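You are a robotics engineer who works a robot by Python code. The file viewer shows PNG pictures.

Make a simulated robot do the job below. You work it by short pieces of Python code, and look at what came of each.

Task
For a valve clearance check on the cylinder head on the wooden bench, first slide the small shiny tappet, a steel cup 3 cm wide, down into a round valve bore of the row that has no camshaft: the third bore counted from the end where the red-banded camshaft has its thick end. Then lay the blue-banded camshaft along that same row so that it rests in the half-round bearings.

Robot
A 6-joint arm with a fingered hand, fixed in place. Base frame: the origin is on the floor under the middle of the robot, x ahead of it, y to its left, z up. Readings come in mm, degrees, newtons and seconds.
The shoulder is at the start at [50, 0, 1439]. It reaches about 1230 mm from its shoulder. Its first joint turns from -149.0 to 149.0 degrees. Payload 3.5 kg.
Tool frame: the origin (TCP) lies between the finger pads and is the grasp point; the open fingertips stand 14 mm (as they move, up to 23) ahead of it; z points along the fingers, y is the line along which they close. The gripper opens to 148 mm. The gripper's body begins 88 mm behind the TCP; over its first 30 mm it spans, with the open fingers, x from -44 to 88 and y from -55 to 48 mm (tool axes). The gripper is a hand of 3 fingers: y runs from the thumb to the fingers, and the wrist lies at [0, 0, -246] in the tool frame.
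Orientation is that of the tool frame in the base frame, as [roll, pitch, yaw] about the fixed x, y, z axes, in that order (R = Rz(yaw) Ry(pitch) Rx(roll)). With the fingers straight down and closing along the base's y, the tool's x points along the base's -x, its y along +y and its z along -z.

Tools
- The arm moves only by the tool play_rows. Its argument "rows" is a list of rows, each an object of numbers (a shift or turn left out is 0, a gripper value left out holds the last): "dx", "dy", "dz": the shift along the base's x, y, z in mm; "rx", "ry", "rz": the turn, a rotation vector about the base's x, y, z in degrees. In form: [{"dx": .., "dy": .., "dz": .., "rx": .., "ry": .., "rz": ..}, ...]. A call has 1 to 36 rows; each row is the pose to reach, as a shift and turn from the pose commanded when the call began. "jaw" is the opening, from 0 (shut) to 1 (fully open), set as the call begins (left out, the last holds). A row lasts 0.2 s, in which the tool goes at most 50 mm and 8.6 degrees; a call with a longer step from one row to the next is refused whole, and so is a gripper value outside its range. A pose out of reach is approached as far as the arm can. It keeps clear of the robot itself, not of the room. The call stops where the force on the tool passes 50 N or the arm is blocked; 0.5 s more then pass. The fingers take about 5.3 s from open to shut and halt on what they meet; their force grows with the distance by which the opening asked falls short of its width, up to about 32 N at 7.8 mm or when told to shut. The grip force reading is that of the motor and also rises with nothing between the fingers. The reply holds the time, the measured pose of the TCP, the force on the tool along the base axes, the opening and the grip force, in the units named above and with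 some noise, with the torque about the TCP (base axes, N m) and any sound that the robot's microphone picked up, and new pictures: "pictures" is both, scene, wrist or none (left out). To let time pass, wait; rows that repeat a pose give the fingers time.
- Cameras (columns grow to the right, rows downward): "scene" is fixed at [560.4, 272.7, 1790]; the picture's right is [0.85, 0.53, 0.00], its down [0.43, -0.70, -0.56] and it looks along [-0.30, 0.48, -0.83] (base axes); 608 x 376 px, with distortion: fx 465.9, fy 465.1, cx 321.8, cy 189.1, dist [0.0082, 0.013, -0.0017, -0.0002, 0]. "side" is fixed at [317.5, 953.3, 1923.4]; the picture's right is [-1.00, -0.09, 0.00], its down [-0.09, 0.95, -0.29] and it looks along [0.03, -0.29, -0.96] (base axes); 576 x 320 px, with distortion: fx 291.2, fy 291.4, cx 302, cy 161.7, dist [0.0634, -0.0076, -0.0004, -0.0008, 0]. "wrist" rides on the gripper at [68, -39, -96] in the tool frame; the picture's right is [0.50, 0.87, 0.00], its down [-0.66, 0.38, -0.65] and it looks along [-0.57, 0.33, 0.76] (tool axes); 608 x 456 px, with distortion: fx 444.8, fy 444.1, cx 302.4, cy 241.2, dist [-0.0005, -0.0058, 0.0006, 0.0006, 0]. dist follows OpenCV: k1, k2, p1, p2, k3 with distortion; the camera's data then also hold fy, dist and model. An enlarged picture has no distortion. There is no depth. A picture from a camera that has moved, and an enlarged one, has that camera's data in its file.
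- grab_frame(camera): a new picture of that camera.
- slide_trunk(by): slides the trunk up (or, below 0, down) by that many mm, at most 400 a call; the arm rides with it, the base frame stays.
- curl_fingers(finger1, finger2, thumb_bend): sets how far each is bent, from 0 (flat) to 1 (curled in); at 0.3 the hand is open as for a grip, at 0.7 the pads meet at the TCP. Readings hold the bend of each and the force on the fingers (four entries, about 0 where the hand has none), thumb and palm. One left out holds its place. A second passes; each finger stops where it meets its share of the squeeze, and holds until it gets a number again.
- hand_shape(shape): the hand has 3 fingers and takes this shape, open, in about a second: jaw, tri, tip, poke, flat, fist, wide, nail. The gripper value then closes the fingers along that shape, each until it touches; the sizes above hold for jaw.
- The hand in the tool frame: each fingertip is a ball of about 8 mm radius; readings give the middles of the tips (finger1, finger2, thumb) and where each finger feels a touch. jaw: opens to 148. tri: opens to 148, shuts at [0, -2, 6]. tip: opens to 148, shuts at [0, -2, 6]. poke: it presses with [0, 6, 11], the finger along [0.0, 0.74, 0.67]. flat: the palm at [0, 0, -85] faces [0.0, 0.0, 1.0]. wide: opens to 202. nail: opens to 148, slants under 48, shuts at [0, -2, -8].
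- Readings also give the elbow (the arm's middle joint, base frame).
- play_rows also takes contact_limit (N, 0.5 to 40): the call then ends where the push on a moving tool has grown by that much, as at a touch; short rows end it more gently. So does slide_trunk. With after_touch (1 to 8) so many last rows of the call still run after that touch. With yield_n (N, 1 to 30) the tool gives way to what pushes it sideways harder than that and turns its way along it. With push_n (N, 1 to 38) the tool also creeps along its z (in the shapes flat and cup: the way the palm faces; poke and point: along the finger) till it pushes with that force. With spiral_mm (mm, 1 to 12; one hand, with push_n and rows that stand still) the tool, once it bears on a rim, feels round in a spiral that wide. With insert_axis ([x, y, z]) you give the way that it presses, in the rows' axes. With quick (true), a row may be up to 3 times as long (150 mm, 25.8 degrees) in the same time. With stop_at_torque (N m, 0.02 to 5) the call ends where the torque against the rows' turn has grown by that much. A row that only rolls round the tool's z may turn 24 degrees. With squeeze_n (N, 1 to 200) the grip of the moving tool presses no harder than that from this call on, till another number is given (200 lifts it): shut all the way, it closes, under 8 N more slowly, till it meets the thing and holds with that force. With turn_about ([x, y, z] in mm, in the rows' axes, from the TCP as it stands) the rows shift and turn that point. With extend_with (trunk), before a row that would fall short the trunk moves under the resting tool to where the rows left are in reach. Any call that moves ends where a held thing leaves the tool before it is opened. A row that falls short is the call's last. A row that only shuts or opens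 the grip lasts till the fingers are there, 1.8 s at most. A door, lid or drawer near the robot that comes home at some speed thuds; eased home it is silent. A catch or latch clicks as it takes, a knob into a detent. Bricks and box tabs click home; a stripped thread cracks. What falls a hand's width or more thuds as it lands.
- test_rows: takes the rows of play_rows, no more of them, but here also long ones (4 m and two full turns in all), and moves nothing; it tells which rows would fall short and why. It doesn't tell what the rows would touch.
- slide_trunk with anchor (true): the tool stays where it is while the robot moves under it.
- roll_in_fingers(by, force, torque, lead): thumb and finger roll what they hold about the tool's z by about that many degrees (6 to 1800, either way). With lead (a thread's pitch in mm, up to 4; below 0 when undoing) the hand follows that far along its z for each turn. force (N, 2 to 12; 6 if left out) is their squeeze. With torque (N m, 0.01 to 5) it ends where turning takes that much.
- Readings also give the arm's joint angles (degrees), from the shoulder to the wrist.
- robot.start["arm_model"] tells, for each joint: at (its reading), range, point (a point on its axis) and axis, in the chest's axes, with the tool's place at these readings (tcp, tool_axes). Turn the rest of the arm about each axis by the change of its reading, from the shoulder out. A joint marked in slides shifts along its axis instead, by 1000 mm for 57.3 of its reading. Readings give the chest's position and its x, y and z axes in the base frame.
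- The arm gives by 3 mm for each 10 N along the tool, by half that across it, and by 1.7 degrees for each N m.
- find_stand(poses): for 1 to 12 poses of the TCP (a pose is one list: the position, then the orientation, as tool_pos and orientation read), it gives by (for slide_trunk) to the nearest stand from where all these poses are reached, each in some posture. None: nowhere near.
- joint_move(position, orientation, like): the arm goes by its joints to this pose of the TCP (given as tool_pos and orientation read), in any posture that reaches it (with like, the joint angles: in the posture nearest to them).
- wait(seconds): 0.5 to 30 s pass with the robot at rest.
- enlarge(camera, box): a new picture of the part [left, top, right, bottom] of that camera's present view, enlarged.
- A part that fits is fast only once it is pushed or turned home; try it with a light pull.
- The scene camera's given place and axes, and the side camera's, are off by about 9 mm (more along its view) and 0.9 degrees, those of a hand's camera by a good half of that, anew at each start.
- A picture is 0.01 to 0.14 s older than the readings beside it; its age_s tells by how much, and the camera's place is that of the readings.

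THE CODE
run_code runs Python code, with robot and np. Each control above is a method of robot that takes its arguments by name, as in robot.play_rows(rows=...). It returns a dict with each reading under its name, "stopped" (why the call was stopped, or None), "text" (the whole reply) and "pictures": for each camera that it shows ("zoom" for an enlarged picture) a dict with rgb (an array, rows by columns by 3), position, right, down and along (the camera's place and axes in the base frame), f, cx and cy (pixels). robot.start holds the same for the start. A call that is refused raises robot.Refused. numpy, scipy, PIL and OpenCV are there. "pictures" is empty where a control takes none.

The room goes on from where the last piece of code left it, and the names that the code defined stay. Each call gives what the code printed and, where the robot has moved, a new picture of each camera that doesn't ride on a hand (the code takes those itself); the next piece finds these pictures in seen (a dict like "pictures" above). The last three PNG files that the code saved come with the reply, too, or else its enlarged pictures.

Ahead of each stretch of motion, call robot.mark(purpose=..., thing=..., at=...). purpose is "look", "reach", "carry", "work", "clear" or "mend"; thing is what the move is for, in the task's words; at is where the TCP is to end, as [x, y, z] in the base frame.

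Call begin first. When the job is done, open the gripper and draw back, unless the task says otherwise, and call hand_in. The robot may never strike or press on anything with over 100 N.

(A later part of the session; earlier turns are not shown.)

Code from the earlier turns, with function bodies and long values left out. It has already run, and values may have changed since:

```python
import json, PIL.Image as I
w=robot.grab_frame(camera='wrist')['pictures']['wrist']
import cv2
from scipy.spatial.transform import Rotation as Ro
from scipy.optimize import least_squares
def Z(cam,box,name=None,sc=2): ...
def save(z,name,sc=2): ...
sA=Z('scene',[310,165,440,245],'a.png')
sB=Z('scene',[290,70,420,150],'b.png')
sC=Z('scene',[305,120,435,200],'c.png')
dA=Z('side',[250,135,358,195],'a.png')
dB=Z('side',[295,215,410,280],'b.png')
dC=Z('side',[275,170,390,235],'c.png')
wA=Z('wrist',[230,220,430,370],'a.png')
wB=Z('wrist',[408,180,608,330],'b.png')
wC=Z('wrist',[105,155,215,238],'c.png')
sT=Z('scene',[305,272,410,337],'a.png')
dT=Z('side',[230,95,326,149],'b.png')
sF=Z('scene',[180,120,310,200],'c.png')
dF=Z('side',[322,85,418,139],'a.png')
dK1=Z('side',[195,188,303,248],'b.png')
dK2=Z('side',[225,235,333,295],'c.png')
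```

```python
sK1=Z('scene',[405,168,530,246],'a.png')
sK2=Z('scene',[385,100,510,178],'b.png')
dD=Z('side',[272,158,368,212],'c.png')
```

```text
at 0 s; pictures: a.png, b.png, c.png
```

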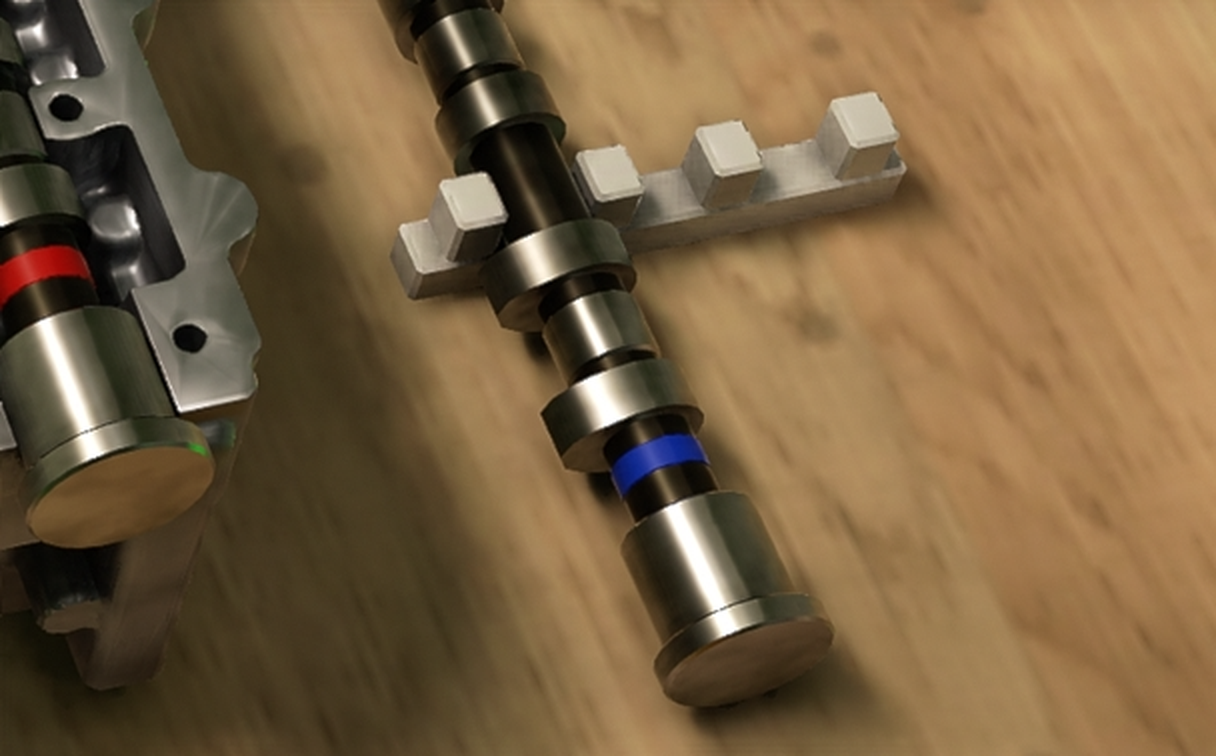

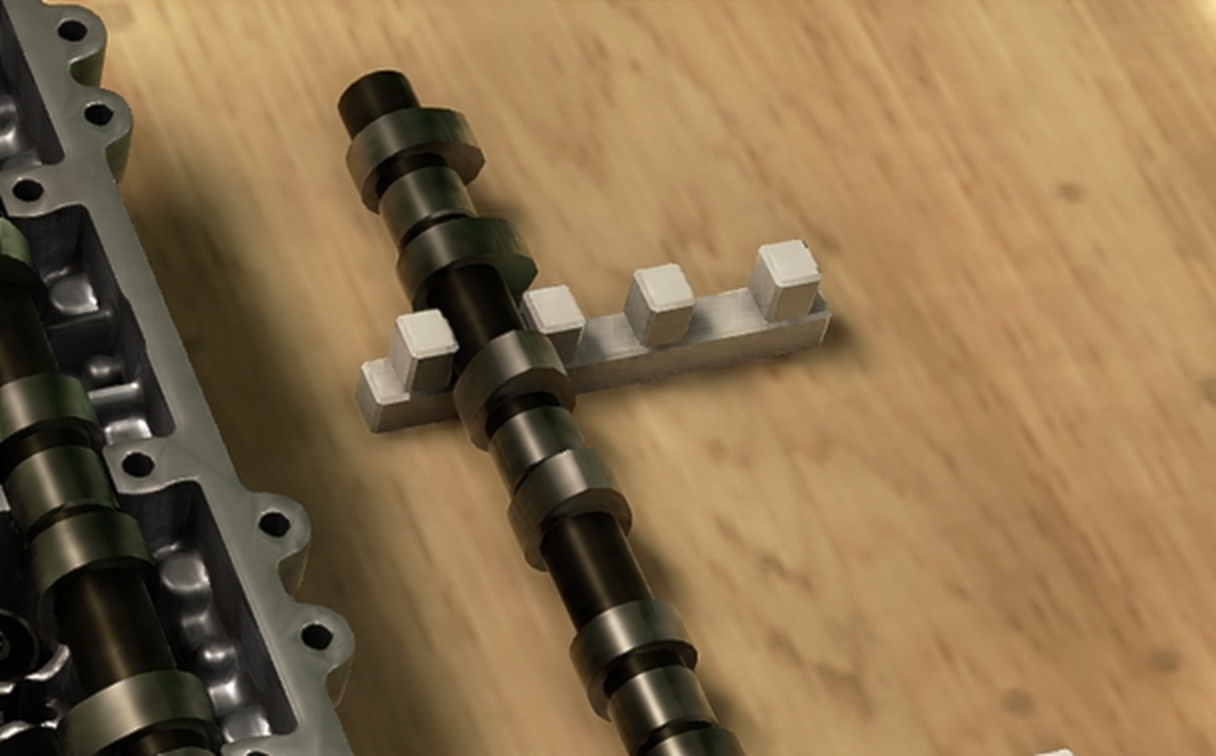

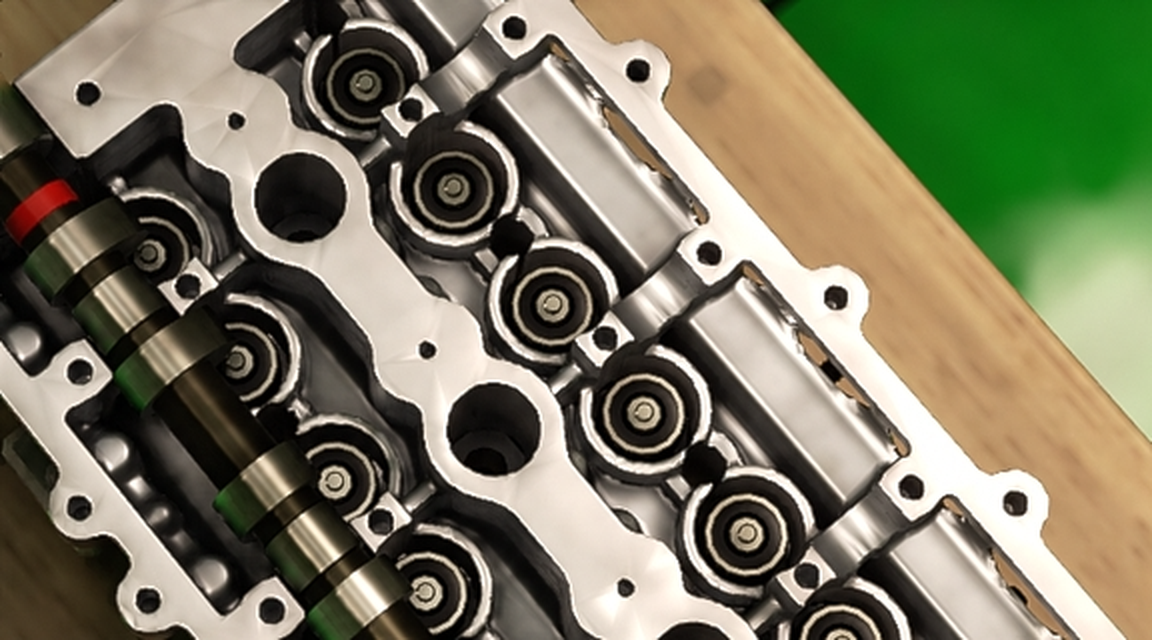

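```python
OBS=[]  # (pic, name, u, v, sigma) in native px
def refine(z,u,v,r):
    g=cv2.cvtColor(z['rgb'],cv2.COLOR_RGB2GRAY).astype(float)
    return u,v
def add(z,d,sig=0.5,sc=2):
    for k,(u,v) in d.items():
        OBS.append((z,k,(u+0.5)/sc-0.5,(v+0.5)/sc-0.5,sig))
add(sA,dict(L0o=(295,519),L0i=(552,465),R0i=(810,411),R0o=(1066,358),L1o=(261,274),L1i=(430,240),R1i=(781,168),R1o=(946,135),E1=(143,174),m0=(643,311),P1=(607,204),V1=(450,382),V3=(356,80)))
add(sC,dict(L1o=(308,696),L1i=(476,661),R1i=(827,590),R1o=(992,556),E1=(190,596),m0=(690,732),P1=(653,625),L2o=(221,394),L2i=(381,362),R2i=(718,297),R2o=(876,265),E2=(110,303),m1=(584,427),P2=(551,329),L3o=(142,119),L3i=(296,89),R3i=(618,28),E3=(45,68),m2=(488,148),P3=(458,59),F1=(1049,432),F2=(1008,323),V3=(402,502),V5=(316,226)))
add(sB,dict(L3o=(282,587),L3i=(436,557),R3i=(758,496),R3o=(910,468),E3=(185,536),m2=(629,616),P3=(598,527),L4o=(209,335),L4i=(357,307),R4i=(666,250),R4o=(812,224),m3=(541,360),P4=(513,280),CL=(101,169),CM=(450,98),CR=(816,47),F3=(979,394),F4=(953,313),V7=(377,441)))
add(dA,dict(L0o=(585,113),L0i=(448,218),R0i=(306,328),R0o=(161,440),L1o=(690,270),L1i=(596,343),R1i=(396,502),R1o=(298,579),E1=(802,308),m0=(440,354),P1=(497,422),L2o=(865,472),L2i=(772,549),E2=(981,512),m1=(611,560),V1=(557,320),V2=(637,412),V3=(725,517)))
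add(dC,dict(L2o=(564,92),L2i=(478,163),E2=(671,129),m1=(329,173),P1=(224,45),P2=(386,238),R1i=(130,120),R1o=(40,190),R2i=(290,316),R2o=(200,390),F1=(39,304),F2=(97,381),L3o=(733,287),L3i=(646,361),E3=(820,300),m2=(494,371),P3=(553,440),R3i=(458,520),R3o=(366,597),L4o=(908,489),L4i=(821,566),m3=(666,577),CL=(1079,617),V4=(511,224),V5=(597,326),V6=(676,418),V7=(765,524)))
add(dB,dict(L4o=(714,50),L4i=(626,127),m3=(470,137),P4=(532,209),CL=(885,178),CM=(675,381),CR=(426,579),R4i=(437,293),R4o=(343,374),R3i=(261,80),R3o=(169,157),F3=(150,254),F4=(201,329)))
add(wA,dict(L0o=(180,274),L0i=(299,530),L1o=(625,229),L1i=(683,412),E1=(831,79),m0=(555,615),P1=(736,584),m1=(1098,524),R1i=(783,737),V1=(543,306),V2=(799,258),V3=(1097,203)),0.8)
add(wB,dict(L2o=(180,351),L2i=(199,549),E2=(428,188),L3o=(864,218),L3i=(840,434),E3=(1066,60),P2=(217,733),P3=(817,632),m2=(606,669),m1=(22,767),R3i=(797,805),V4=(293,393),V5=(610,333),V6=(907,276)),0.8)
add(sT,dict(T=(471,313)));add(dT,dict(T=(709,415)));add(wC,dict(T=(552,464)),1.5)
add(sK1,dict(S1a=(472,200),S1b=(609,173),S1c=(728,148),S1d=(862,120)),0.8)
add(dK1,dict(S1a=(651,363),S1b=(564,432),S1c=(489,492),S1d=(402,563)),0.8)
add(sK2,dict(S2a=(426,332),S2b=(553,308),S2c=(663,287),S2d=(789,263)),0.8)
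add(dK2,dict(S2a=(648,285),S2b=(561,360),S2c=(483,426),S2d=(394,502)),0.8)
for z in (wA,wB,wC): print(z['position'],z['right'].tolist(),z['down'].tolist(),z['along'].tolist())
KNOWN=[] # (pic, xyz, u,v, sigma px)
CAL={'scene':np.zeros(6),'side':np.zeros(6),'wrist':np.zeros(6)}
def camR(z):
    if '_R' not in z:
        M=np.array([z['right'],z['down'],z['along']],float).T
        U,_,Vt=np.linalg.svd(M); z['_R']=U@Vt
    return z['_R']
def pose(z,cal=None):
    c=(cal or CAL)[z['cam']]; R=camR(z)
    return np.array(z['position'],float)+R@c[:3], R@Ro.from_rotvec(np.radians(c[3:])).as_matrix()
def proj(z,X,cal=None):
    p,R=pose(z,cal); q=(np.asarray(X,float)-p)@R
    return np.stack([z['f']*q[...,0]/q[...,2]+z['cx'], z.get('fy',z['f'])*q[...,1]/q[...,2]+z['cy']],-1)
def ray(z,u,v,sc=1):
    u=(u+.5)/sc-.5; v=(v+.5)/sc-.5
    p,R=pose(z); d=R@np.array([(u-z['cx'])/z['f'],(v-z['cy'])/z.get('fy',z['f']),1]); return p,d/np.linalg.norm(d)
def tri(rs):
    A=np.zeros((3,3));b=np.zeros(3)
    for p,d in rs:
        M=np.eye(3)-np.outer(d,d);A+=M;b+=M@p
    X=np.linalg.solve(A,b); return X,[round(float(np.linalg.norm(np.cross(X-p,d))),2) for p,d in rs]
def onz(z,u,v,h,sc=2):
    p,d=ray(z,u,v,sc); return p+d*(h-p[2])/d[2]
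PT={}
def istop(k): return k[0] in 'LREmPFC'
def BA(verbose=True):
    names=sorted({o[1] for o in OBS if len({id(q[0]) if q[0]['cam']=='wrist' else q[0]['cam'] for q in OBS if q[1]==o[1]})>1})
    obs=[o for o in OBS if o[1] in names]
    X0=np.array([PT[k] if k in PT else tri([ray(o[0],o[2],o[3]) for o in obs if o[1]==k])[0] for k in names])
    pics={}
    for o in obs: pics.setdefault(id(o[0]),[o[0],[],[],[]]); e=pics[id(o[0])]; e[1].append(names.index(o[1])); e[2].append(o[2:4]); e[3].append(o[4])
    top=[i for i,k in enumerate(names) if istop(k)]; st=[i for i,k in enumerate(names) if k[0]=='S']
    def f(x):
        cal={'scene':x[:6],'side':x[6:12],'wrist':x[12:18]}; X=x[18:].reshape(-1,3); r=[]
        for z,ix,uv,s in pics.values(): r.append(((proj(z,X[ix],cal)-np.array(uv))/np.array(s)[:,None]).ravel())
        for z,P,u,v,s in KNOWN: r.append((proj(z,P,cal)-[u,v])/s)
        s=np.array([5,5,8,.55,.55,.55])
        r+= [x[:6]/s,x[6:12]/s,x[12:18]/(s*.55),(X[top,2]-X[top,2].mean())/0.3,(X[st,2]-X[st,2].mean())/0.5]
        return np.concatenate(r)
    x0=np.concatenate([CAL['scene'],CAL['side'],CAL['wrist'],X0.ravel()])
    s=least_squares(f,x0,loss='soft_l1',f_scale=2)
    x=s.x; CAL.update(scene=x[:6],side=x[6:12],wrist=x[12:18])
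    C=np.linalg.inv(s.jac.T@s.jac); sd=np.sqrt(np.diag(C))
    for i,k in enumerate(names): PT[k]=x[18+3*i:21+3*i]
    print('rms',np.sqrt(np.mean(s.fun**2)),CAL, 'sd',sd[:18])
    if verbose:
        for i,k in enumerate(names): print(k,PT[k],sd[18+3*i:21+3*i],[round(float(np.linalg.norm(proj(o[0],PT[k])-o[2:4])),1) for o in obs if o[1]==k])
BA()
def Rof(r): return Ro.from_euler('xyz',r['orientation'],degrees=True).as_matrix()
def tips(r): return np.array(r['tool_pos'])+np.array(r['fingertips'])@Rof(r).T
t0=tips(robot.start)
print(proj(sF,t0)*2,proj(dF,t0)*2)
```

```text
[ 102.6  538.6 1289.1] [-0.5007, 0.8656, -0.001] [0.654, 0.3791, 0.6547] [0.5671, 0.3272, -0.7559]
[ 102.6  538.6 1289.1] [-0.5007, 0.8656, -0.001] [0.654, 0.3791, 0.6547] [0.5671, 0.3272, -0.7559]
[ 102.6  538.6 1289.1] [-0.5007, 0.8656, -0.001] [0.654, 0.3791, 0.6547] [0.5671, 0.3272, -0.7559]
rms 0.4278541064847939 {'scene': array([-7.41,  4.06, -7.02, -1.  , -1.83,  0.15]), 'side': array([ 3.42, -0.66, -0.55, -0.62, -0.23, -0.56]), 'wrist': array([ 1.19,  2.13,  5.66, -0.17, -0.22, -0.03])} sd [3.76 3.08 5.72 0.06 0.15 0.2  3.52 3.29 5.89 0.11 0.12 0.23 2.39 2.84 3.68 0.11 0.17 0.18]
CL [  79.03  883.62 1031.65] [3.3  3.63 4.49] [0.4, 0.1, 0.5]
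CM [ 139.28  948.3  1031.68] [3.3  3.98 4.49] [0.1, 0.1]
CR [ 208.09 1010.24 1031.7 ] [3.38 4.37 4.49] [0.3, 0.3]
E1 [ 268.12  689.52 1031.69] [2.97 2.74 4.48] [0.3, 0.1, 0.2, 0.3]
E2 [ 211.18  746.3  1031.69] [2.96 2.92 4.48] [0.2, 0.3, 0.2, 0.3]
E3 [ 161.46  795.75 1031.71] [3.03 3.14 4.48] [0.2, 0.2, 0.1, 0.2]
F1 [ 402.91  821.99 1031.63] [3.47 3.35 4.48] [0.0, 0.0]
F2 [ 382.19  843.88 1031.66] [3.42 3.44 4.48] [0.1, 0.2]
F3 [ 296.3   928.29 1031.65] [3.31 3.86 4.49] [0.1, 0.1]
F4 [ 279.13  948.01 1031.66] [3.32 3.98 4.49] [0.1, 0.1]
L0i [ 376.22  672.63 1031.72] [3.24 2.78 4.49] [0.3, 0.3, 0.3]
L0o [ 338.63  634.93 1031.69] [3.1  2.68 4.48] [0.1, 0.1, 0.1]
L1i [ 327.85  706.82 1031.58] [3.11 2.83 4.48] [0.1, 0.2, 0.6, 0.5]
L1o [ 302.39  681.2  1031.62] [3.03 2.74 4.48] [0.2, 0.2, 0.2, 0.1]
L2i [ 270.81  763.49 1031.65] [3.03 3.   4.48] [0.2, 0.2, 0.1, 0.1]
L2o [ 245.52  737.9  1031.69] [2.98 2.89 4.48] [0.1, 0.4, 0.1, 0.6]
L3i [ 213.95  820.29 1031.63] [3.05 3.25 4.48] [0.2, 0.1, 0.1, 0.2]
L3o [ 188.6   794.57 1031.58] [3.01 3.13 4.48] [0.2, 0.1, 0.1, 0.3]
L4i [ 157.16  876.72 1031.73] [3.15 3.55 4.49] [0.2, 0.1, 0.1]
L4o [ 131.81  851.03 1031.67] [3.15 3.42 4.49] [0.1, 0.2, 0.2]
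P1 [ 354.78  733.87 1031.63] [3.21 2.93 4.49] [0.3, 0.2, 0.1, 0.4, 0.5]
P2 [ 297.71  790.52 1031.66] [3.11 3.13 4.49] [0.5, 0.5, 0.3]
P3 [ 240.83  847.36 1031.49] [3.1  3.39 4.49] [0.3, 0.3, 0.2, 0.5]
P4 [ 184.17  903.61 1031.61] [3.18 3.7  4.49] [0.3, 0.4]
R0i [ 414.41  711.1  1031.73] [3.41 2.93 4.49] [0.2, 0.3]
R0o [ 452.75  749.53 1031.71] [3.61 3.1  4.48] [0.1, 0.1]
R1i [ 381.6   760.87 1031.66] [3.32 3.06 4.49] [0.1, 0.3, 0.1, 0.3, 0.3]
R1o [ 407.18  786.45 1031.71] [3.44 3.19 4.48] [0.1, 0.2, 0.3, 0.2]
R2i [ 324.81  817.56 1031.56] [3.21 3.27 4.49] [0.2, 0.3]
R2o [ 350.22  843.33 1031.66] [3.31 3.41 4.48] [0.1, 0.1]
R3i [ 267.61  874.35 1031.52] [3.17 3.54 4.49] [0.3, 0.1, 0.1, 0.3, 0.9]
R3o [ 293.37  899.81 1031.61] [3.25 3.69 4.48] [0.1, 0.3, 0.3]
R4i [ 210.68  930.74 1031.73] [3.22 3.86 4.49] [0.2, 0.3]
R4o [ 236.49  956.39 1031.68] [3.28 4.02 4.49] [0.1, 0.0]
S1a [476.72 884.47 925.63] [3.91 3.8  5.14] [0.5, 0.6]
S1b [500.43 908.01 925.47] [4.05 3.96 5.14] [0.1, 0.1]
S1c [520.85 928.56 925.52] [4.19 4.1  5.14] [0.1, 0.1]
S1d [544.08 952.24 925.37] [4.34 4.27 5.15] [0.4, 0.4]
S2a [363.09 997.66 925.75] [3.65 4.38 5.15] [0.5, 0.5]
S2b [ 386.53 1021.36  925.57] [3.77 4.55 5.15] [0.1, 0.1]
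S2c [ 407.09 1042.02  925.47] [3.88 4.7  5.15] [0.4, 0.4]
S2d [ 430.58 1065.63  925.39] [4.02 4.88 5.15] [0.5, 0.5]
T [405.08 542.14 923.27] [3.37 2.76 5.16] [0.0, 0.2, 0.4]
V1 [ 341.55  693.4  1005.4 ] [3.15 2.81 4.64] [0.2, 0.5, 0.4]
V2 [ 314.2   719.94 1006.08] [3.1  2.88 4.65] [0.4, 0.4]
V3 [ 284.69  749.96 1005.65] [3.05 2.96 4.64] [0.3, 0.5, 0.5, 1.4]
V4 [ 257.54  776.77 1005.71] [3.04 3.07 4.65] [0.4, 0.4]
V5 [ 227.74  806.72 1005.4 ] [3.04 3.2  4.64] [0.1, 0.6, 0.5]
V6 [ 200.65  833.29 1005.58] [3.08 3.33 4.64] [0.4, 0.4]
V7 [ 170.64  863.38 1005.17] [3.13 3.49 4.66] [0.1, 0.2]
m0 [ 374.06  714.68 1031.6 ] [3.26 2.89 4.49] [0.2, 0.2, 0.4, 0.5]
m1 [ 317.29  771.34 1031.57] [3.13 3.05 4.49] [0.4, 0.4, 0.3, 0.6, 0.2]
m2 [ 260.34  827.98 1031.64] [3.09 3.29 4.49] [0.3, 0.1, 0.4, 0.2]
m3 [ 203.57  884.63 1031.76] [3.14 3.59 4.49] [0.4, 0.2, 0.4]
[[ 368.72    2.76]
 [1002.27  313.68]
 [ 229.43  639.46]] [[859.02 517.97]
 [236.66 463.46]
 [570.28  19.51]]
at 0 s; pictures: none, as the robot has not moved
```

```python
def addk(z,P,u,v,s=4,sc=2): KNOWN.append((z,np.array(P),(u+.5)/sc-.5,(v+.5)/sc-.5,s))
addk(sF,t0[1],995,333,5);addk(sF,t0[2],222,662,5);addk(dF,t0[0],860,517,4);addk(dF,t0[1],238,459,4)
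BA(False)
def headframe():
    global HO,HR
    u=(PT['L4o']-PT['L1o'])+(PT['L4i']-PT['L1i'])+(PT['R4o']-PT['R1o'])+(PT['R4i']-PT['R1i']);u[2]=0;u/=np.linalg.norm(u)
    v=np.array([u[1],-u[0],0])
    HR=np.array([v,u,[0,0,1]]).T   # x across (to red), y along, z up
    HO=(PT['L1o']+PT['L1i'])/2
headframe()
toH=lambda X:(np.asarray(X)-HO)@HR
frH=lambda X:np.asarray(X,float)@HR.T+HO
print(HO,np.degrees(np.arctan2(HR[1,1],HR[0,1])))
for k in PT: print(k,toH(PT[k]))
sV=Z('scene',[335,158,375,188],'a.png')
dV=Z('side',[302,174,334,192],'b.png')
wV=Z('wrist',[375,228,450,284],'c.png')
for z in (sV,dV,wV): print(z['f'],z['cx'],z['cy'],z['rgb'].shape)
```

```text
rms 0.4294442227972286 {'scene': array([-6.54,  1.15, -5.44, -1.  , -1.83,  0.15]), 'side': array([ 3.33, -0.06, -0.65, -0.63, -0.23, -0.55]), 'wrist': array([ 2.77,  4.82,  5.12, -0.18, -0.21, -0.02])} sd [2.4  1.45 4.68 0.06 0.14 0.19 2.32 2.05 4.9  0.11 0.12 0.22 1.15 1.73 1.38 0.11 0.17 0.17]
[ 315.04  695.72 1034.78] 135.1370500228891
CL [-32.01 299.99   0.06]
CM [ 56.01 302.89   0.09]
CR [148.12 297.83   0.1 ]
E1 [-36.2   30.04   0.09]
E2 [-36.12 110.15   0.09]
E3 [-36.13 180.01   0.11]
F1 [152.08  27.94   0.03]
F2 [152.98  57.95   0.07]
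F3 [152.23 177.93   0.06]
F4 [154.09 203.91   0.07]
L0i [ 27.84 -58.18   0.12]
L0o [-25.2  -58.12   0.08]
L1i [18.    0.01 -0.02]
L1o [-18.    -0.01   0.02]
L2i [17.93 80.12  0.06]
L2o [-17.91  79.99   0.09]
L3i [ 18.09 160.19   0.03]
L3o [-17.9  160.01  -0.01]
L4i [ 18.03 239.96   0.14]
L4o [-17.93 239.81   0.08]
P1 [56.03 -0.    0.04]
P2 [55.93 80.12  0.06]
P3 [ 56.1  160.23  -0.1 ]
P4 [ 56.   239.78   0.02]
R0i [ 81.85 -58.11   0.14]
R0o [135.93 -58.19   0.12]
R1i [93.94  0.03  0.07]
R1o [129.98  -0.05   0.11]
R2i [94.06 79.98 -0.03]
R2o [130.12  80.14   0.06]
R3i [ 93.98 160.28  -0.06]
R3o [130.06 159.98   0.02]
R4i [ 93.79 240.13   0.14]
R4o [130.04 239.93   0.09]
S1a [ 248.08   19.74 -105.58]
S1b [ 281.37   19.54 -105.75]
S1c [ 310.24   19.55 -105.69]
S1d [ 343.28   19.79 -105.85]
S2a [ 248.17  179.54 -105.46]
S2b [ 281.38  179.64 -105.64]
S2c [ 310.42  179.63 -105.74]
S2d [ 343.61  179.64 -105.83]
T [ -44.02 -170.25 -107.95]
V1 [ 18.15 -19.09 -26.1 ]
V2 [ 17.67  18.87 -25.42]
V3 [ 18.13  60.8  -25.85]
V4 [ 17.98  98.83 -25.79]
V5 [ 18.2  140.92 -26.09]
V6 [ 17.92 178.72 -25.9 ]
V7 [ 18.08 221.07 -26.33]
m0 [ 56.02 -27.1    0.01]
m1 [56.14 52.81 -0.02]
m2 [ 56.12 132.83   0.05]
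m3 [ 56.23 212.74   0.17]
5850.7 -113.4 391.3 (378, 608, 3)
4699.0 30.0 -183.8 (320, 576, 3)
3603.3 -587.5 107.1 (454, 608, 3)
at 0 s; pictures: a.png, b.png, c.png
```

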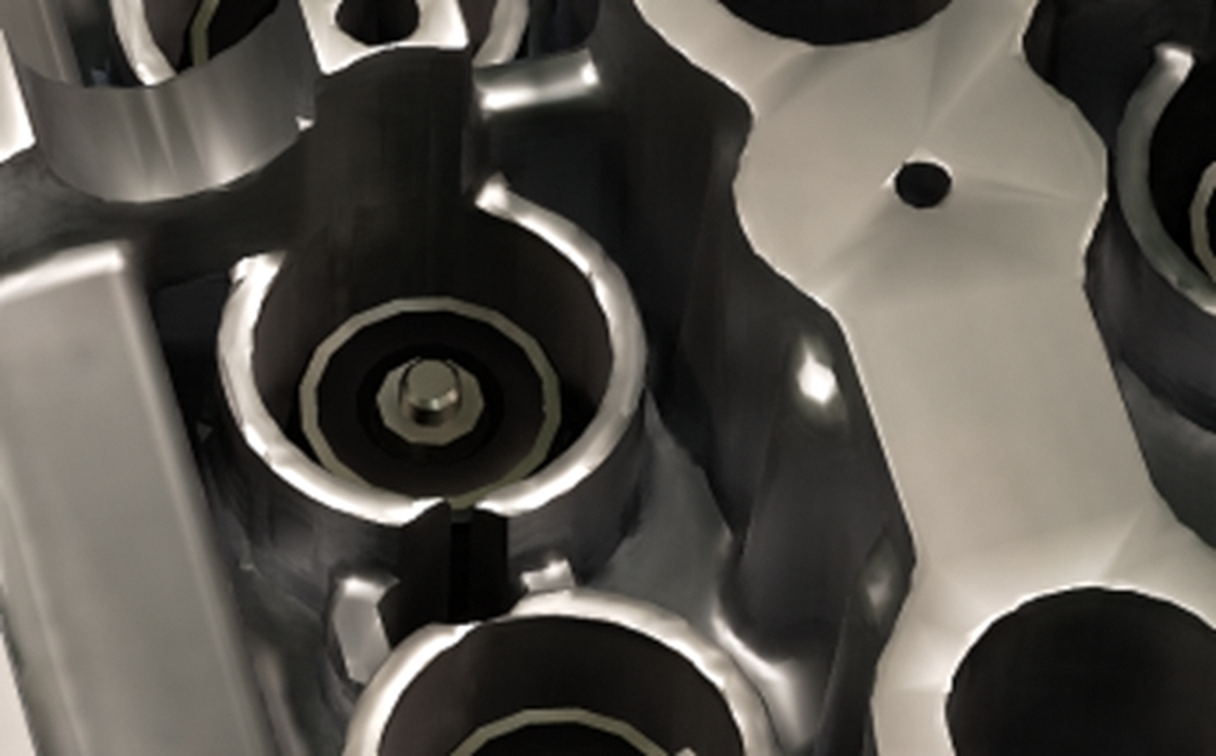

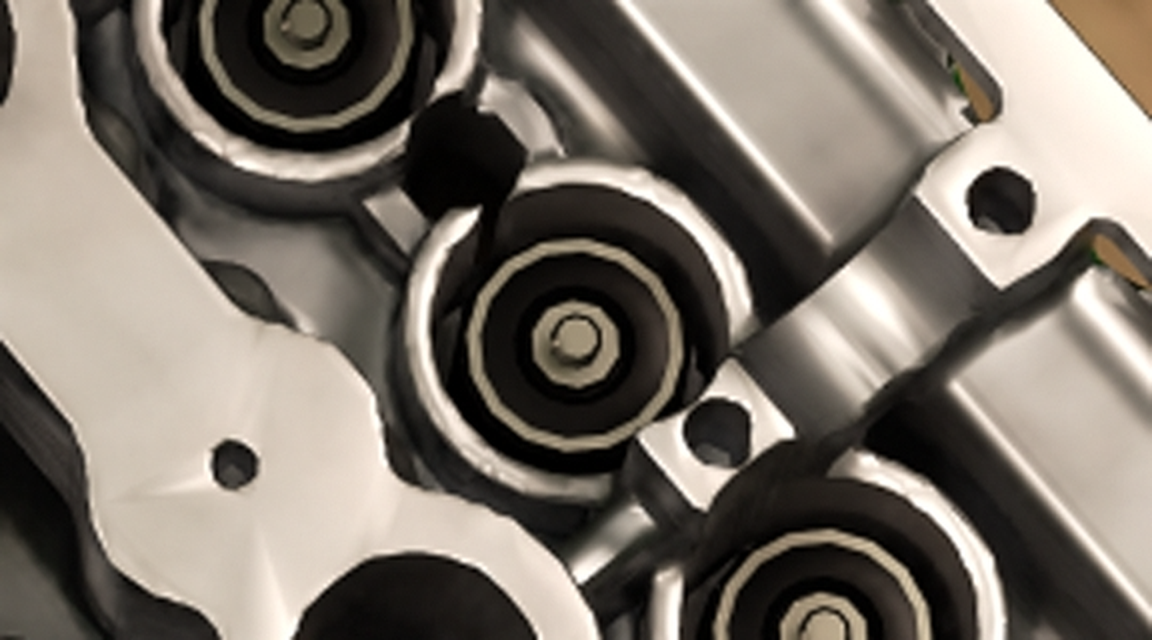

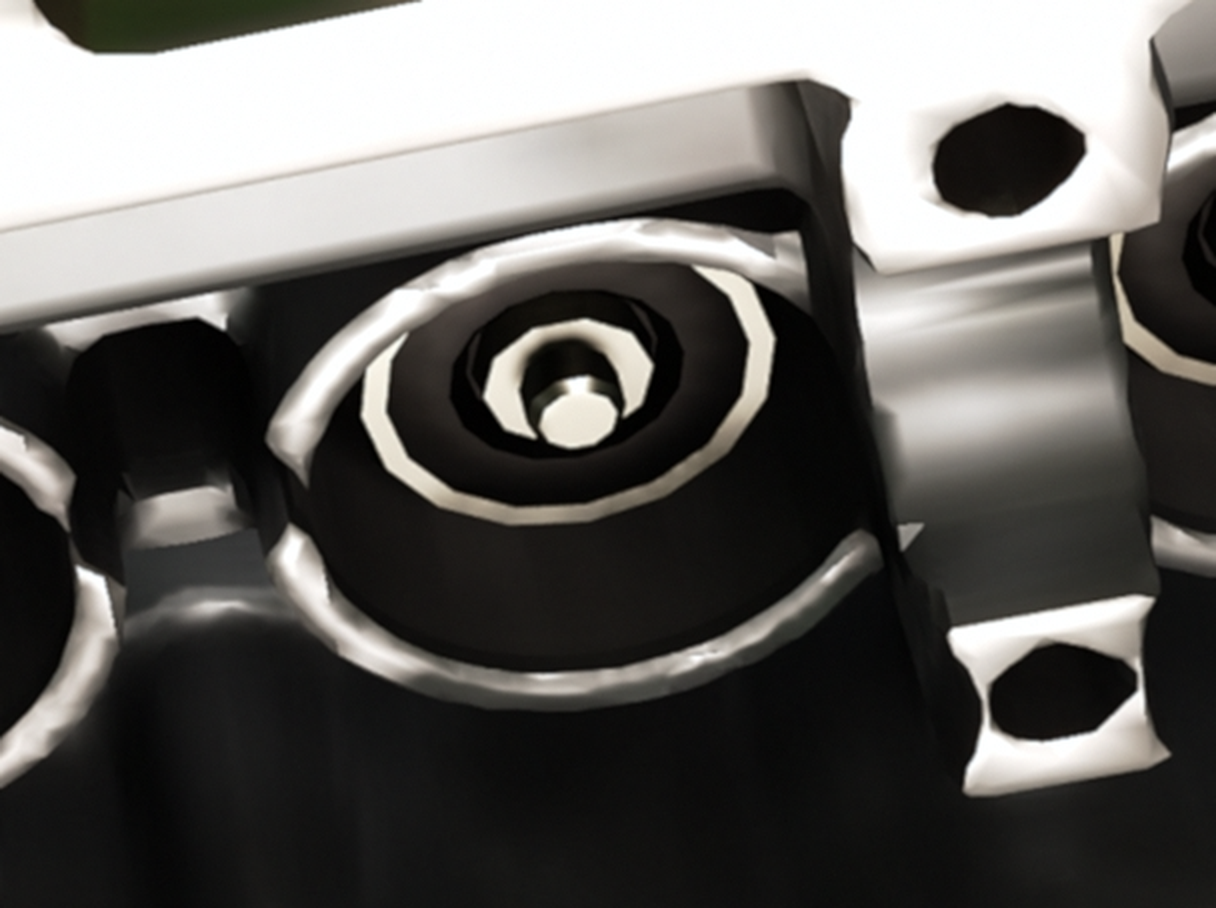

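```python
def fitcirc(obs,c0,r0,tilt=True):
    rs=[ray(z,u,v,2) for z,l in obs for u,v in l]
    def f(x):
        c=frH(x[:3]); n=HR@np.array([x[4],x[5],1.]) if tilt else np.array([0,0,1.])
        return [np.linalg.norm(p+d*((c-p)@n)/(d@n)-c)-x[3] for p,d in rs]
    s=least_squares(f,list(c0)+[r0]+([0,0] if tilt else [])); return s.x,np.abs(s.fun).max()
inner=[(sV,[(254,350),(275,425),(340,475),(400,494),(530,476),(590,420),(611,360),(590,280),(540,235),(270,285)]),
(dV,[(432,325),(450,405),(510,462),(580,476),(445,262),(530,190),(590,182),(660,205),(715,265),(730,320)]),
(wV,[(335,600),(410,650),(540,671),(660,655),(770,607),(840,540),(320,440),(370,365),(470,292),(620,257)])]
print(fitcirc(inner,[18,61,-18],15)); print(fitcirc(inner,[18,61,-18],15,False))
ring=[(sV,[(300,405),(325,335),(400,298),(480,303),(545,355),(560,410),(545,462)]),(dV,[(467,345),(490,275),(575,238),(660,275),(684,345),(575,450),(495,418)]),(wV,[(361,405),(380,465),(440,505),(550,523),(660,495),(730,450),(775,345),(750,285)])]
print(fitcirc(ring,[18,61,-28],12))
tp=[(sT,[(389,313),(471,233),(554,313),(471,393),(413,257),(530,257),(530,369),(413,369)]),(dT,[(665,415),(709,374),(754,415),(709,457)]),(wC,[(399,435),(520,340),(708,490),(585,586),(450,535),(440,360),(660,400),(680,555)])]
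print(fitcirc(tp,[-44,-170,-108],15,False))
bt=[(sT,[(471,441),(420,423),(525,420),(395,385),(548,385)]),(dT,[(712,484),(680,470),(745,470)]),(wC,[(765,335),(745,275),(700,230),(530,205),(490,235)])]
print(fitcirc(bt,[-44,-170,-130],15,False))
print('tray corner top',toH(tri([ray(sT,300,238,2),ray(dT,819,441,2),ray(wC,712,108,2)])[0]))
print('tray corner2 top',toH(tri([ray(sT,798,127,2),ray(dT,601,607,2),ray(wC,1102,832,2)])[0]))
print('tray corner bottom',toH(tri([ray(dT,821,457,2),ray(wC,741,28,2)])[0]))
print('knot',toH(tri([ray(sT,218,648,2),ray(dT,767,269,2)])[0]))
def ortho(z,x0,x1,y0,y1,h,s=8,grid=10):
    xs=np.arange(x0,x1,1/s);ys=np.arange(y1,y0,-1/s);X,Y=np.meshgrid(xs,ys)
    uv=proj(z,frH(np.stack([X,Y,np.full_like(X,h)],-1))).astype(np.float32)
    im=cv2.remap(z['rgb'],uv[...,0],uv[...,1],cv2.INTER_CUBIC); o=im.copy()
    for x in range(int(np.ceil(x0/grid)*grid),int(x1),grid):
        cv2.line(o,(int((x-x0)*s),0),(int((x-x0)*s),o.shape[0]),(0,255,255),1)
    for y in range(int(np.ceil(y0/grid)*grid),int(y1),grid):
        cv2.line(o,(0,int((y1-y)*s)),(o.shape[1],int((y1-y)*s)),(0,255,255),1)
    im=cv2.addWeighted(im,.7,o,.3,0)
    for x in range(int(np.ceil(x0/grid)*grid),int(x1),grid): cv2.putText(im,str(x),(int((x-x0)*s)+2,12),0,.4,(255,255,0),1)
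    for y in range(int(np.ceil(y0/grid)*grid),int(y1),grid): cv2.putText(im,str(y),(2,int((y1-y)*s)-2),0,.4,(255,255,0),1)
    return im
I.fromarray(ortho(dD,-45,85,-10,110,0)).save('a.png')
I.fromarray(ortho(sC,-45,85,-10,110,0)).save('b.png')
```

```text
(array([ 18.09,  61.06, -21.32,  14.85,   0.  ,   0.02]), np.float64(0.4810748974167467))
(array([ 18.09,  61.03, -21.25,  14.81]), np.float64(0.5851839027146042))
(array([ 18.1 ,  60.95, -28.6 ,  10.84,   0.01,  -0.  ]), np.float64(0.3474551071529106))
(array([ -43.93, -170.14, -107.81,   13.74]), np.float64(0.29463025747400806))
(array([ -43.92, -170.22, -132.62,   13.4 ]), np.float64(0.4260686929582782))
tray corner top [ -67.95 -146.05 -121.1 ]
tray corner2 top [  19.32 -146.07 -121.15]
tray corner bottom [ -68.52 -145.79 -134.  ]
knot [ -96.11 -207.38 -134.05]
at 0 s; pictures: a.png, b.png
```

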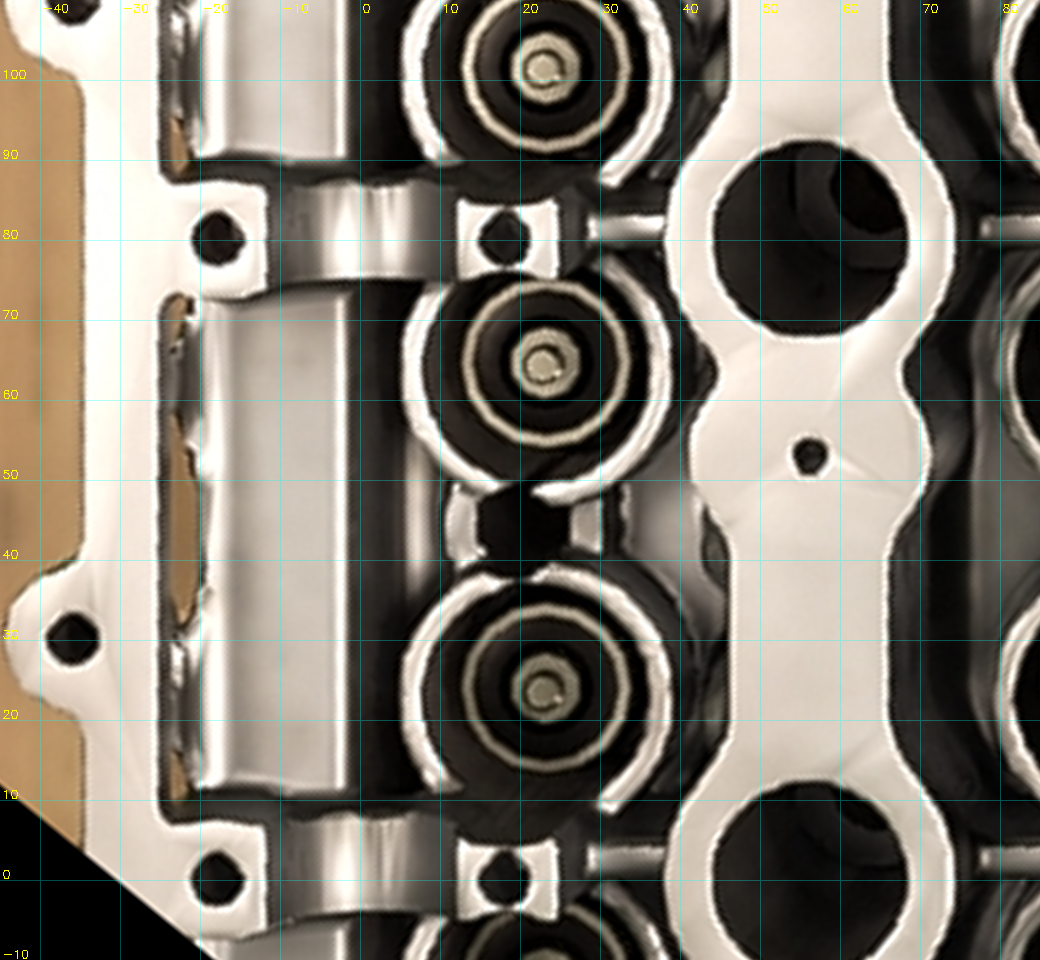

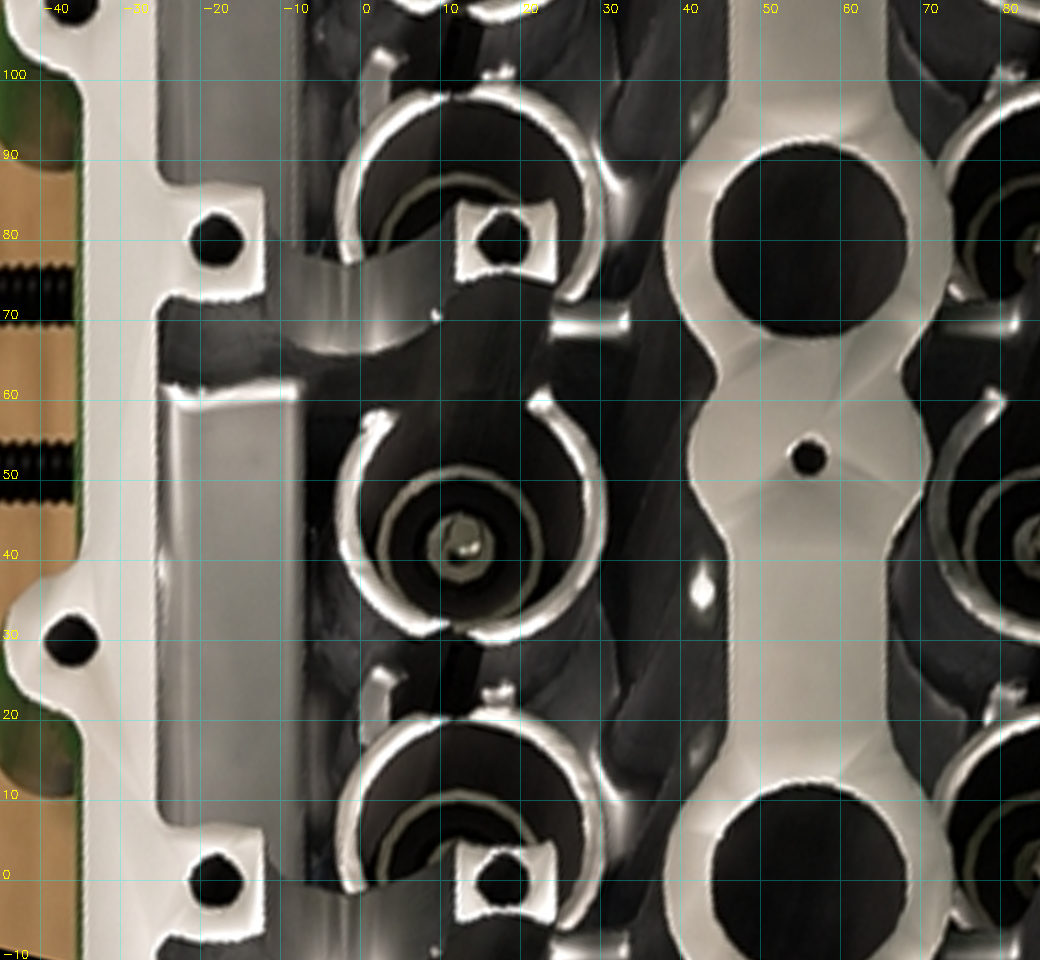

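```python
# end flange of blue shaft, rough
def fitcircY(obs,c0,r0):
    rs=[ray(z,u,v,2) for z,l in obs for u,v in l]
    def f(x):
        c=frH(x[:3]); n=HR[:,1]
        return [np.linalg.norm(p+d*((c-p)@n)/(d@n)-c)-x[3] for p,d in rs]
    s=least_squares(f,list(c0)+[r0]); return s.x,np.abs(s.fun).max()
print('shelf corner',toH(tri([ray(sV,125,250,2),ray(dV,828,250,2),ray(wV,770,180,2)])[0]),tri([ray(sV,125,250,2),ray(dV,828,250,2),ray(wV,770,180,2)])[1])
print('stand base top',toH(tri([ray(sK2,360,364,2),ray(dK2,694,274,2)])[0]),toH(tri([ray(sK2,380,404,2),ray(dK2,669,241,2)])[0]))
dK3=Z('side',[215,205,311,259]); dK4=Z('side',[235,240,331,294]); dK0=Z('side',[200,185,296,239])
a=np.hstack([ortho(dK0,225,305,-90,60,-110,7),ortho(sK1,225,305,-90,60,-110,7)])
b=np.hstack([ortho(dK3,225,305,0,150,-110,7),ortho(sK2,225,305,0,150,-110,7)])
c=np.hstack([ortho(dK4,225,305,140,295,-110,7),ortho(sK2,225,305,140,295,-110,7)])
I.fromarray(a).save('a.png');I.fromarray(b).save('b.png');I.fromarray(c).save('c.png')
print(toH(pose(dK0)[0]),toH(pose(sK1)[0]))
```

```text
shelf corner [ -5.06  71.5  -14.95] [0.52, 0.16, 0.55]
stand base top [ 236.    185.8  -121.29] [ 236.44  173.2  -122.1 ]
[181.83 182.19 889.26] [-134.05 -474.7   759.06]
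at 0 s; pictures: a.png, b.png, c.png
```

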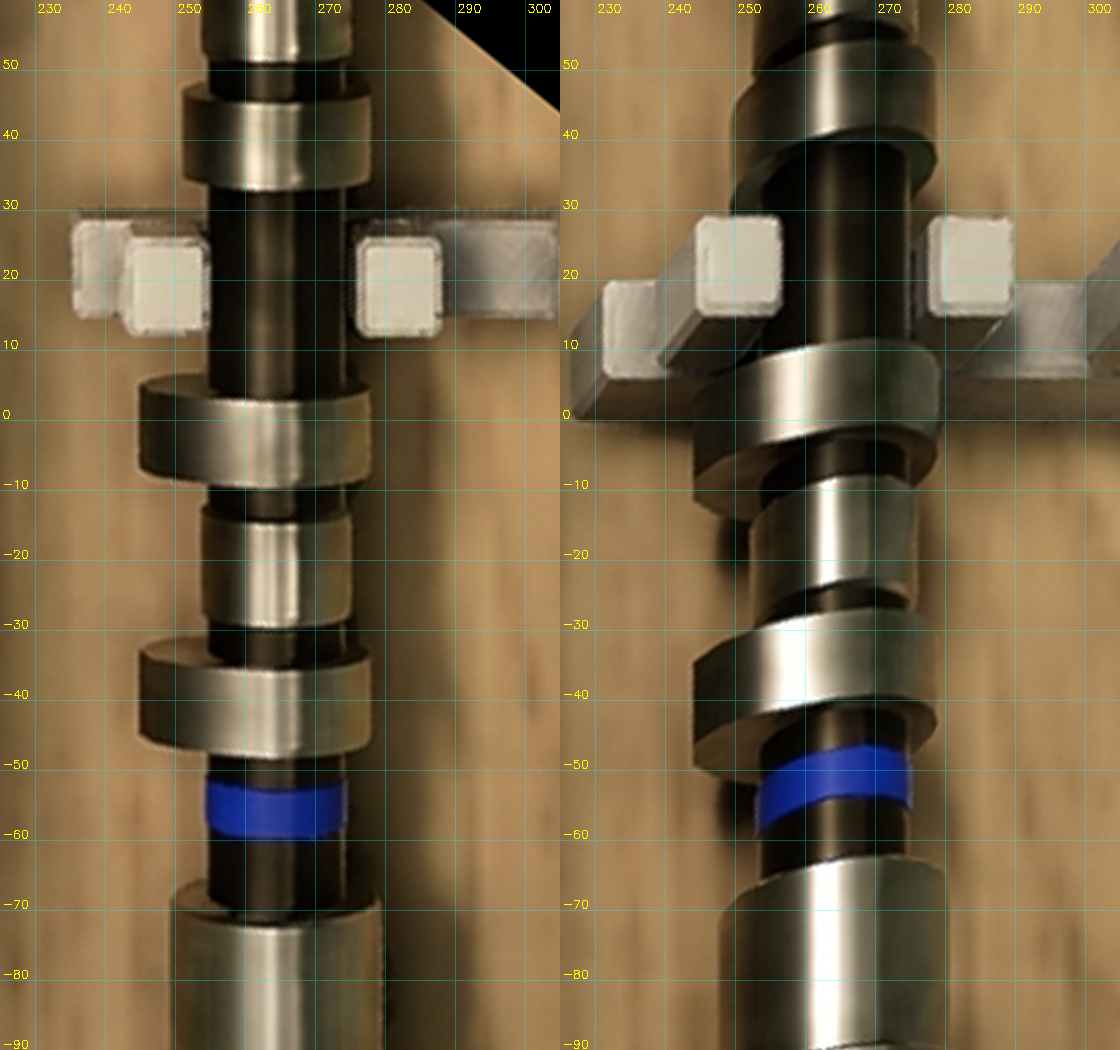

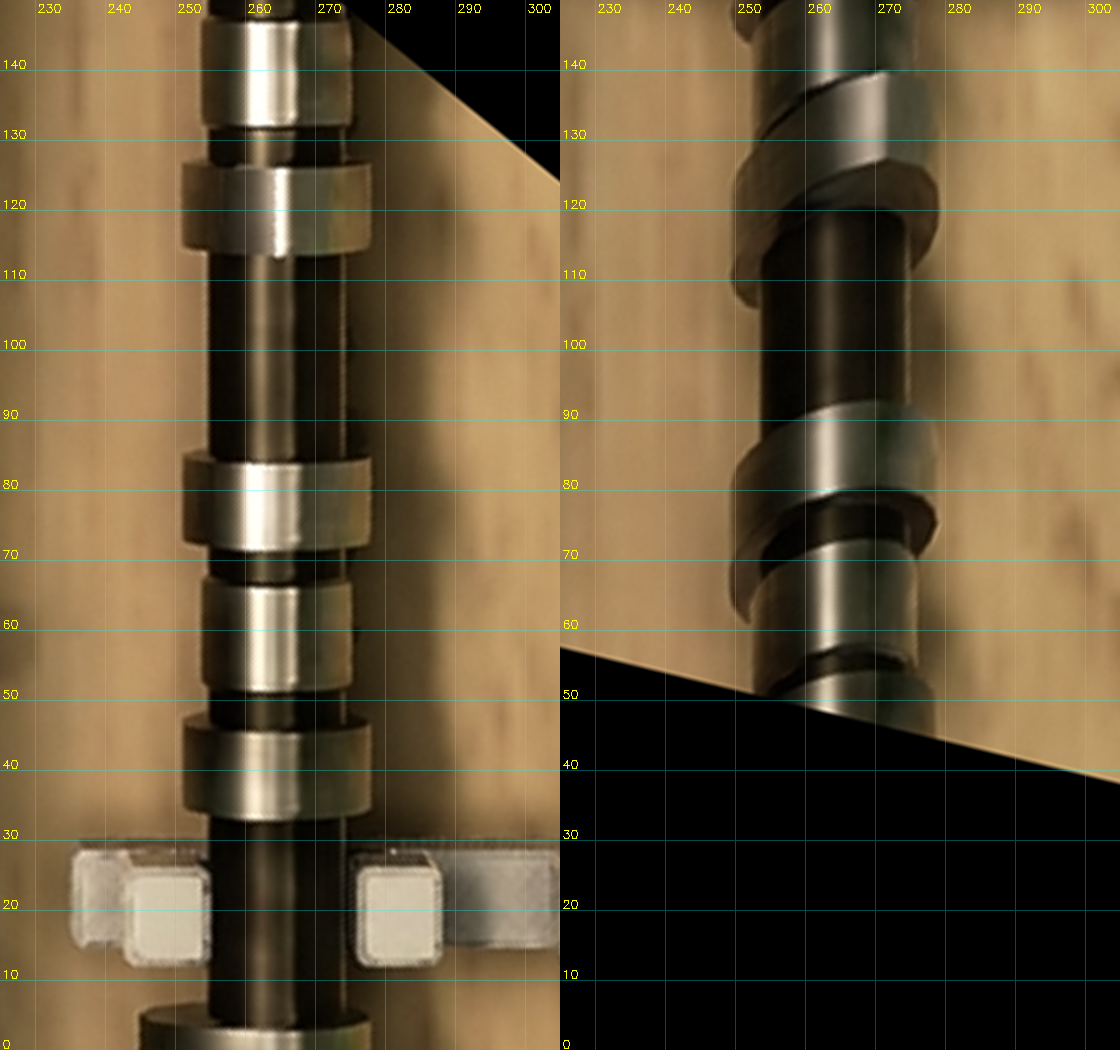

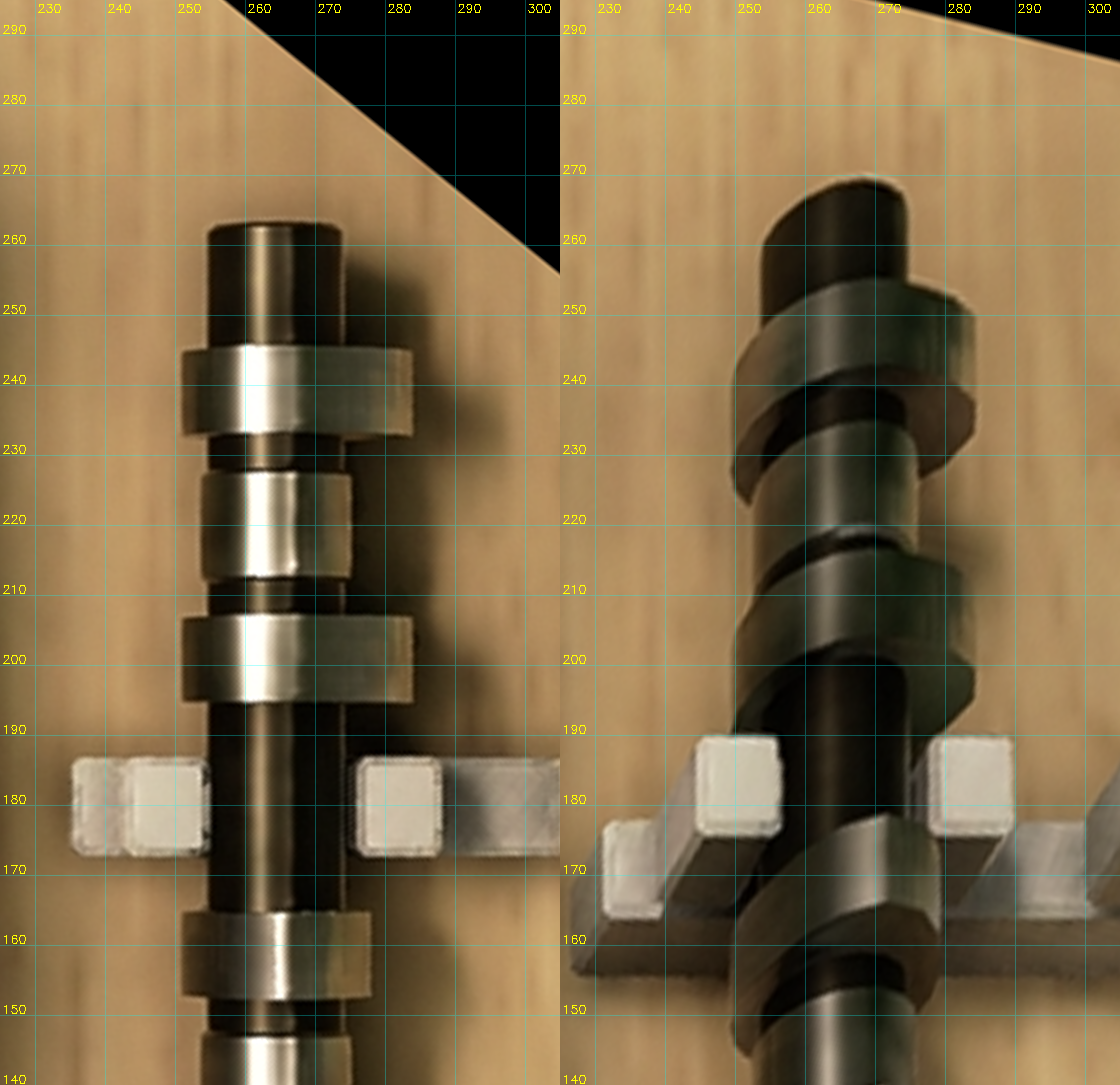

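```python
R0=np.array([[-1,0,0],[0,1,0],[0,0,-1.]])
def Rz(a): return Ro.from_euler('z',a,degrees=True).as_matrix()
def Rax(ax,a): return Ro.from_rotvec(np.asarray(ax,float)*np.radians(a)).as_matrix()
def eul(R): return Ro.from_matrix(R).as_euler('xyz',degrees=True)
CMDp=np.array(robot.start['tool_pos']);CMDR=R0.copy()
def row(p,R):
    d=p-CMDp; rv=Ro.from_matrix(R@CMDR.T).as_rotvec(degrees=True)
    return dict(dx=float(d[0]),dy=float(d[1]),dz=float(d[2]),rx=float(rv[0]),ry=float(rv[1]),rz=float(rv[2]))
RT=Rz(67.1)@R0
print(robot.test_rows(rows=[row(frH([-44,-170,40]),RT),row(frH([-44,-170,-99]),RT),row(frH([-44,-170,60]),RT),row(frH([18,61,60]),RT),row(frH([18,61,15]),RT)])['text'])
for t in (0,4,6,8,10):
    R=Rax(HR[:,1],-t)@Rz(-44.9)@R0
    print(t,(R[:,2]@HR),robot.test_rows(rows=[row(frH([263,91,0]),R),row(frH([263,91,-98]),R)])['text'])
f1=Z('wrist',[230,330,360,428],'a.png');f2=Z('scene',[190,178,222,198],'b.png');f3=Z('scene',[270,143,302,163],'c.png')
```

```text
would fall short: row 1, 2, 3, 4, 5 (row 1: the arm can't take that pose from this posture; short by 262.0 mm and 67.0 degrees; no clear posture reaches the last pose from here; with extend_with the robot looks for a place from which the rows are in reach)
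fingertips at the last pose, as now bent (base frame): [[218.0, 702.0, 1043.0], [274.0, 833.0, 1043.0], [359.0, 719.0, 1043.0]]
0 [ 0.  0. -1.] would fall short: row 1, 2 (row 1: the arm can't take that pose from this posture; short by 477.0 mm and 44.0 degrees; no clear posture reaches the last pose from here; with extend_with the robot looks for a place from which the rows are in reach)
fingertips at the last pose, as now bent (base frame): [[414.0, 1025.0, 930.0], [515.0, 925.0, 930.0], [378.0, 888.0, 930.0]]
4 [ 0.07 -0.   -1.  ] would fall short: row 1, 2 (row 1: the arm can't take that pose from this posture; short by 477.0 mm and 45.0 degrees; no clear posture reaches the last pose from here; with extend_with the robot looks for a place from which the rows are in reach)
fingertips at the last pose, as now bent (base frame): [[414.0, 1025.0, 933.0], [515.0, 925.0, 933.0], [378.0, 888.0, 925.0]]
6 [ 0.1   0.   -0.99] would fall short: row 1, 2 (row 1: the arm can't take that pose from this posture; short by 477.0 mm and 45.0 degrees; no clear posture reaches the last pose from here; with extend_with the robot looks for a place from which the rows are in reach)
fingertips at the last pose, as now bent (base frame): [[414.0, 1025.0, 935.0], [515.0, 925.0, 935.0], [378.0, 889.0, 922.0]]
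8 [ 0.14  0.   -0.99] would fall short: row 1, 2 (row 1: the arm can't take that pose from this posture; short by 477.0 mm and 45.0 degrees; no clear posture reaches the last pose from here; with extend_with the robot looks for a place from which the rows are in reach)
fingertips at the last pose, as now bent (base frame): [[414.0, 1025.0, 936.0], [515.0, 925.0, 936.0], [379.0, 889.0, 919.0]]
10 [ 0.17  0.   -0.98] would fall short: row 1, 2 (row 1: the arm can't take that pose from this posture; short by 477.0 mm and 45.0 degrees; no clear posture reaches the last pose from here; with extend_with the robot looks for a place from which the rows are in reach)
fingertips at the last pose, as now bent (base frame): [[414.0, 1025.0, 938.0], [515.0, 925.0, 938.0], [379.0, 889.0, 916.0]]
at 0 s; pictures: scene, side, a.png, b.png, c.png
```

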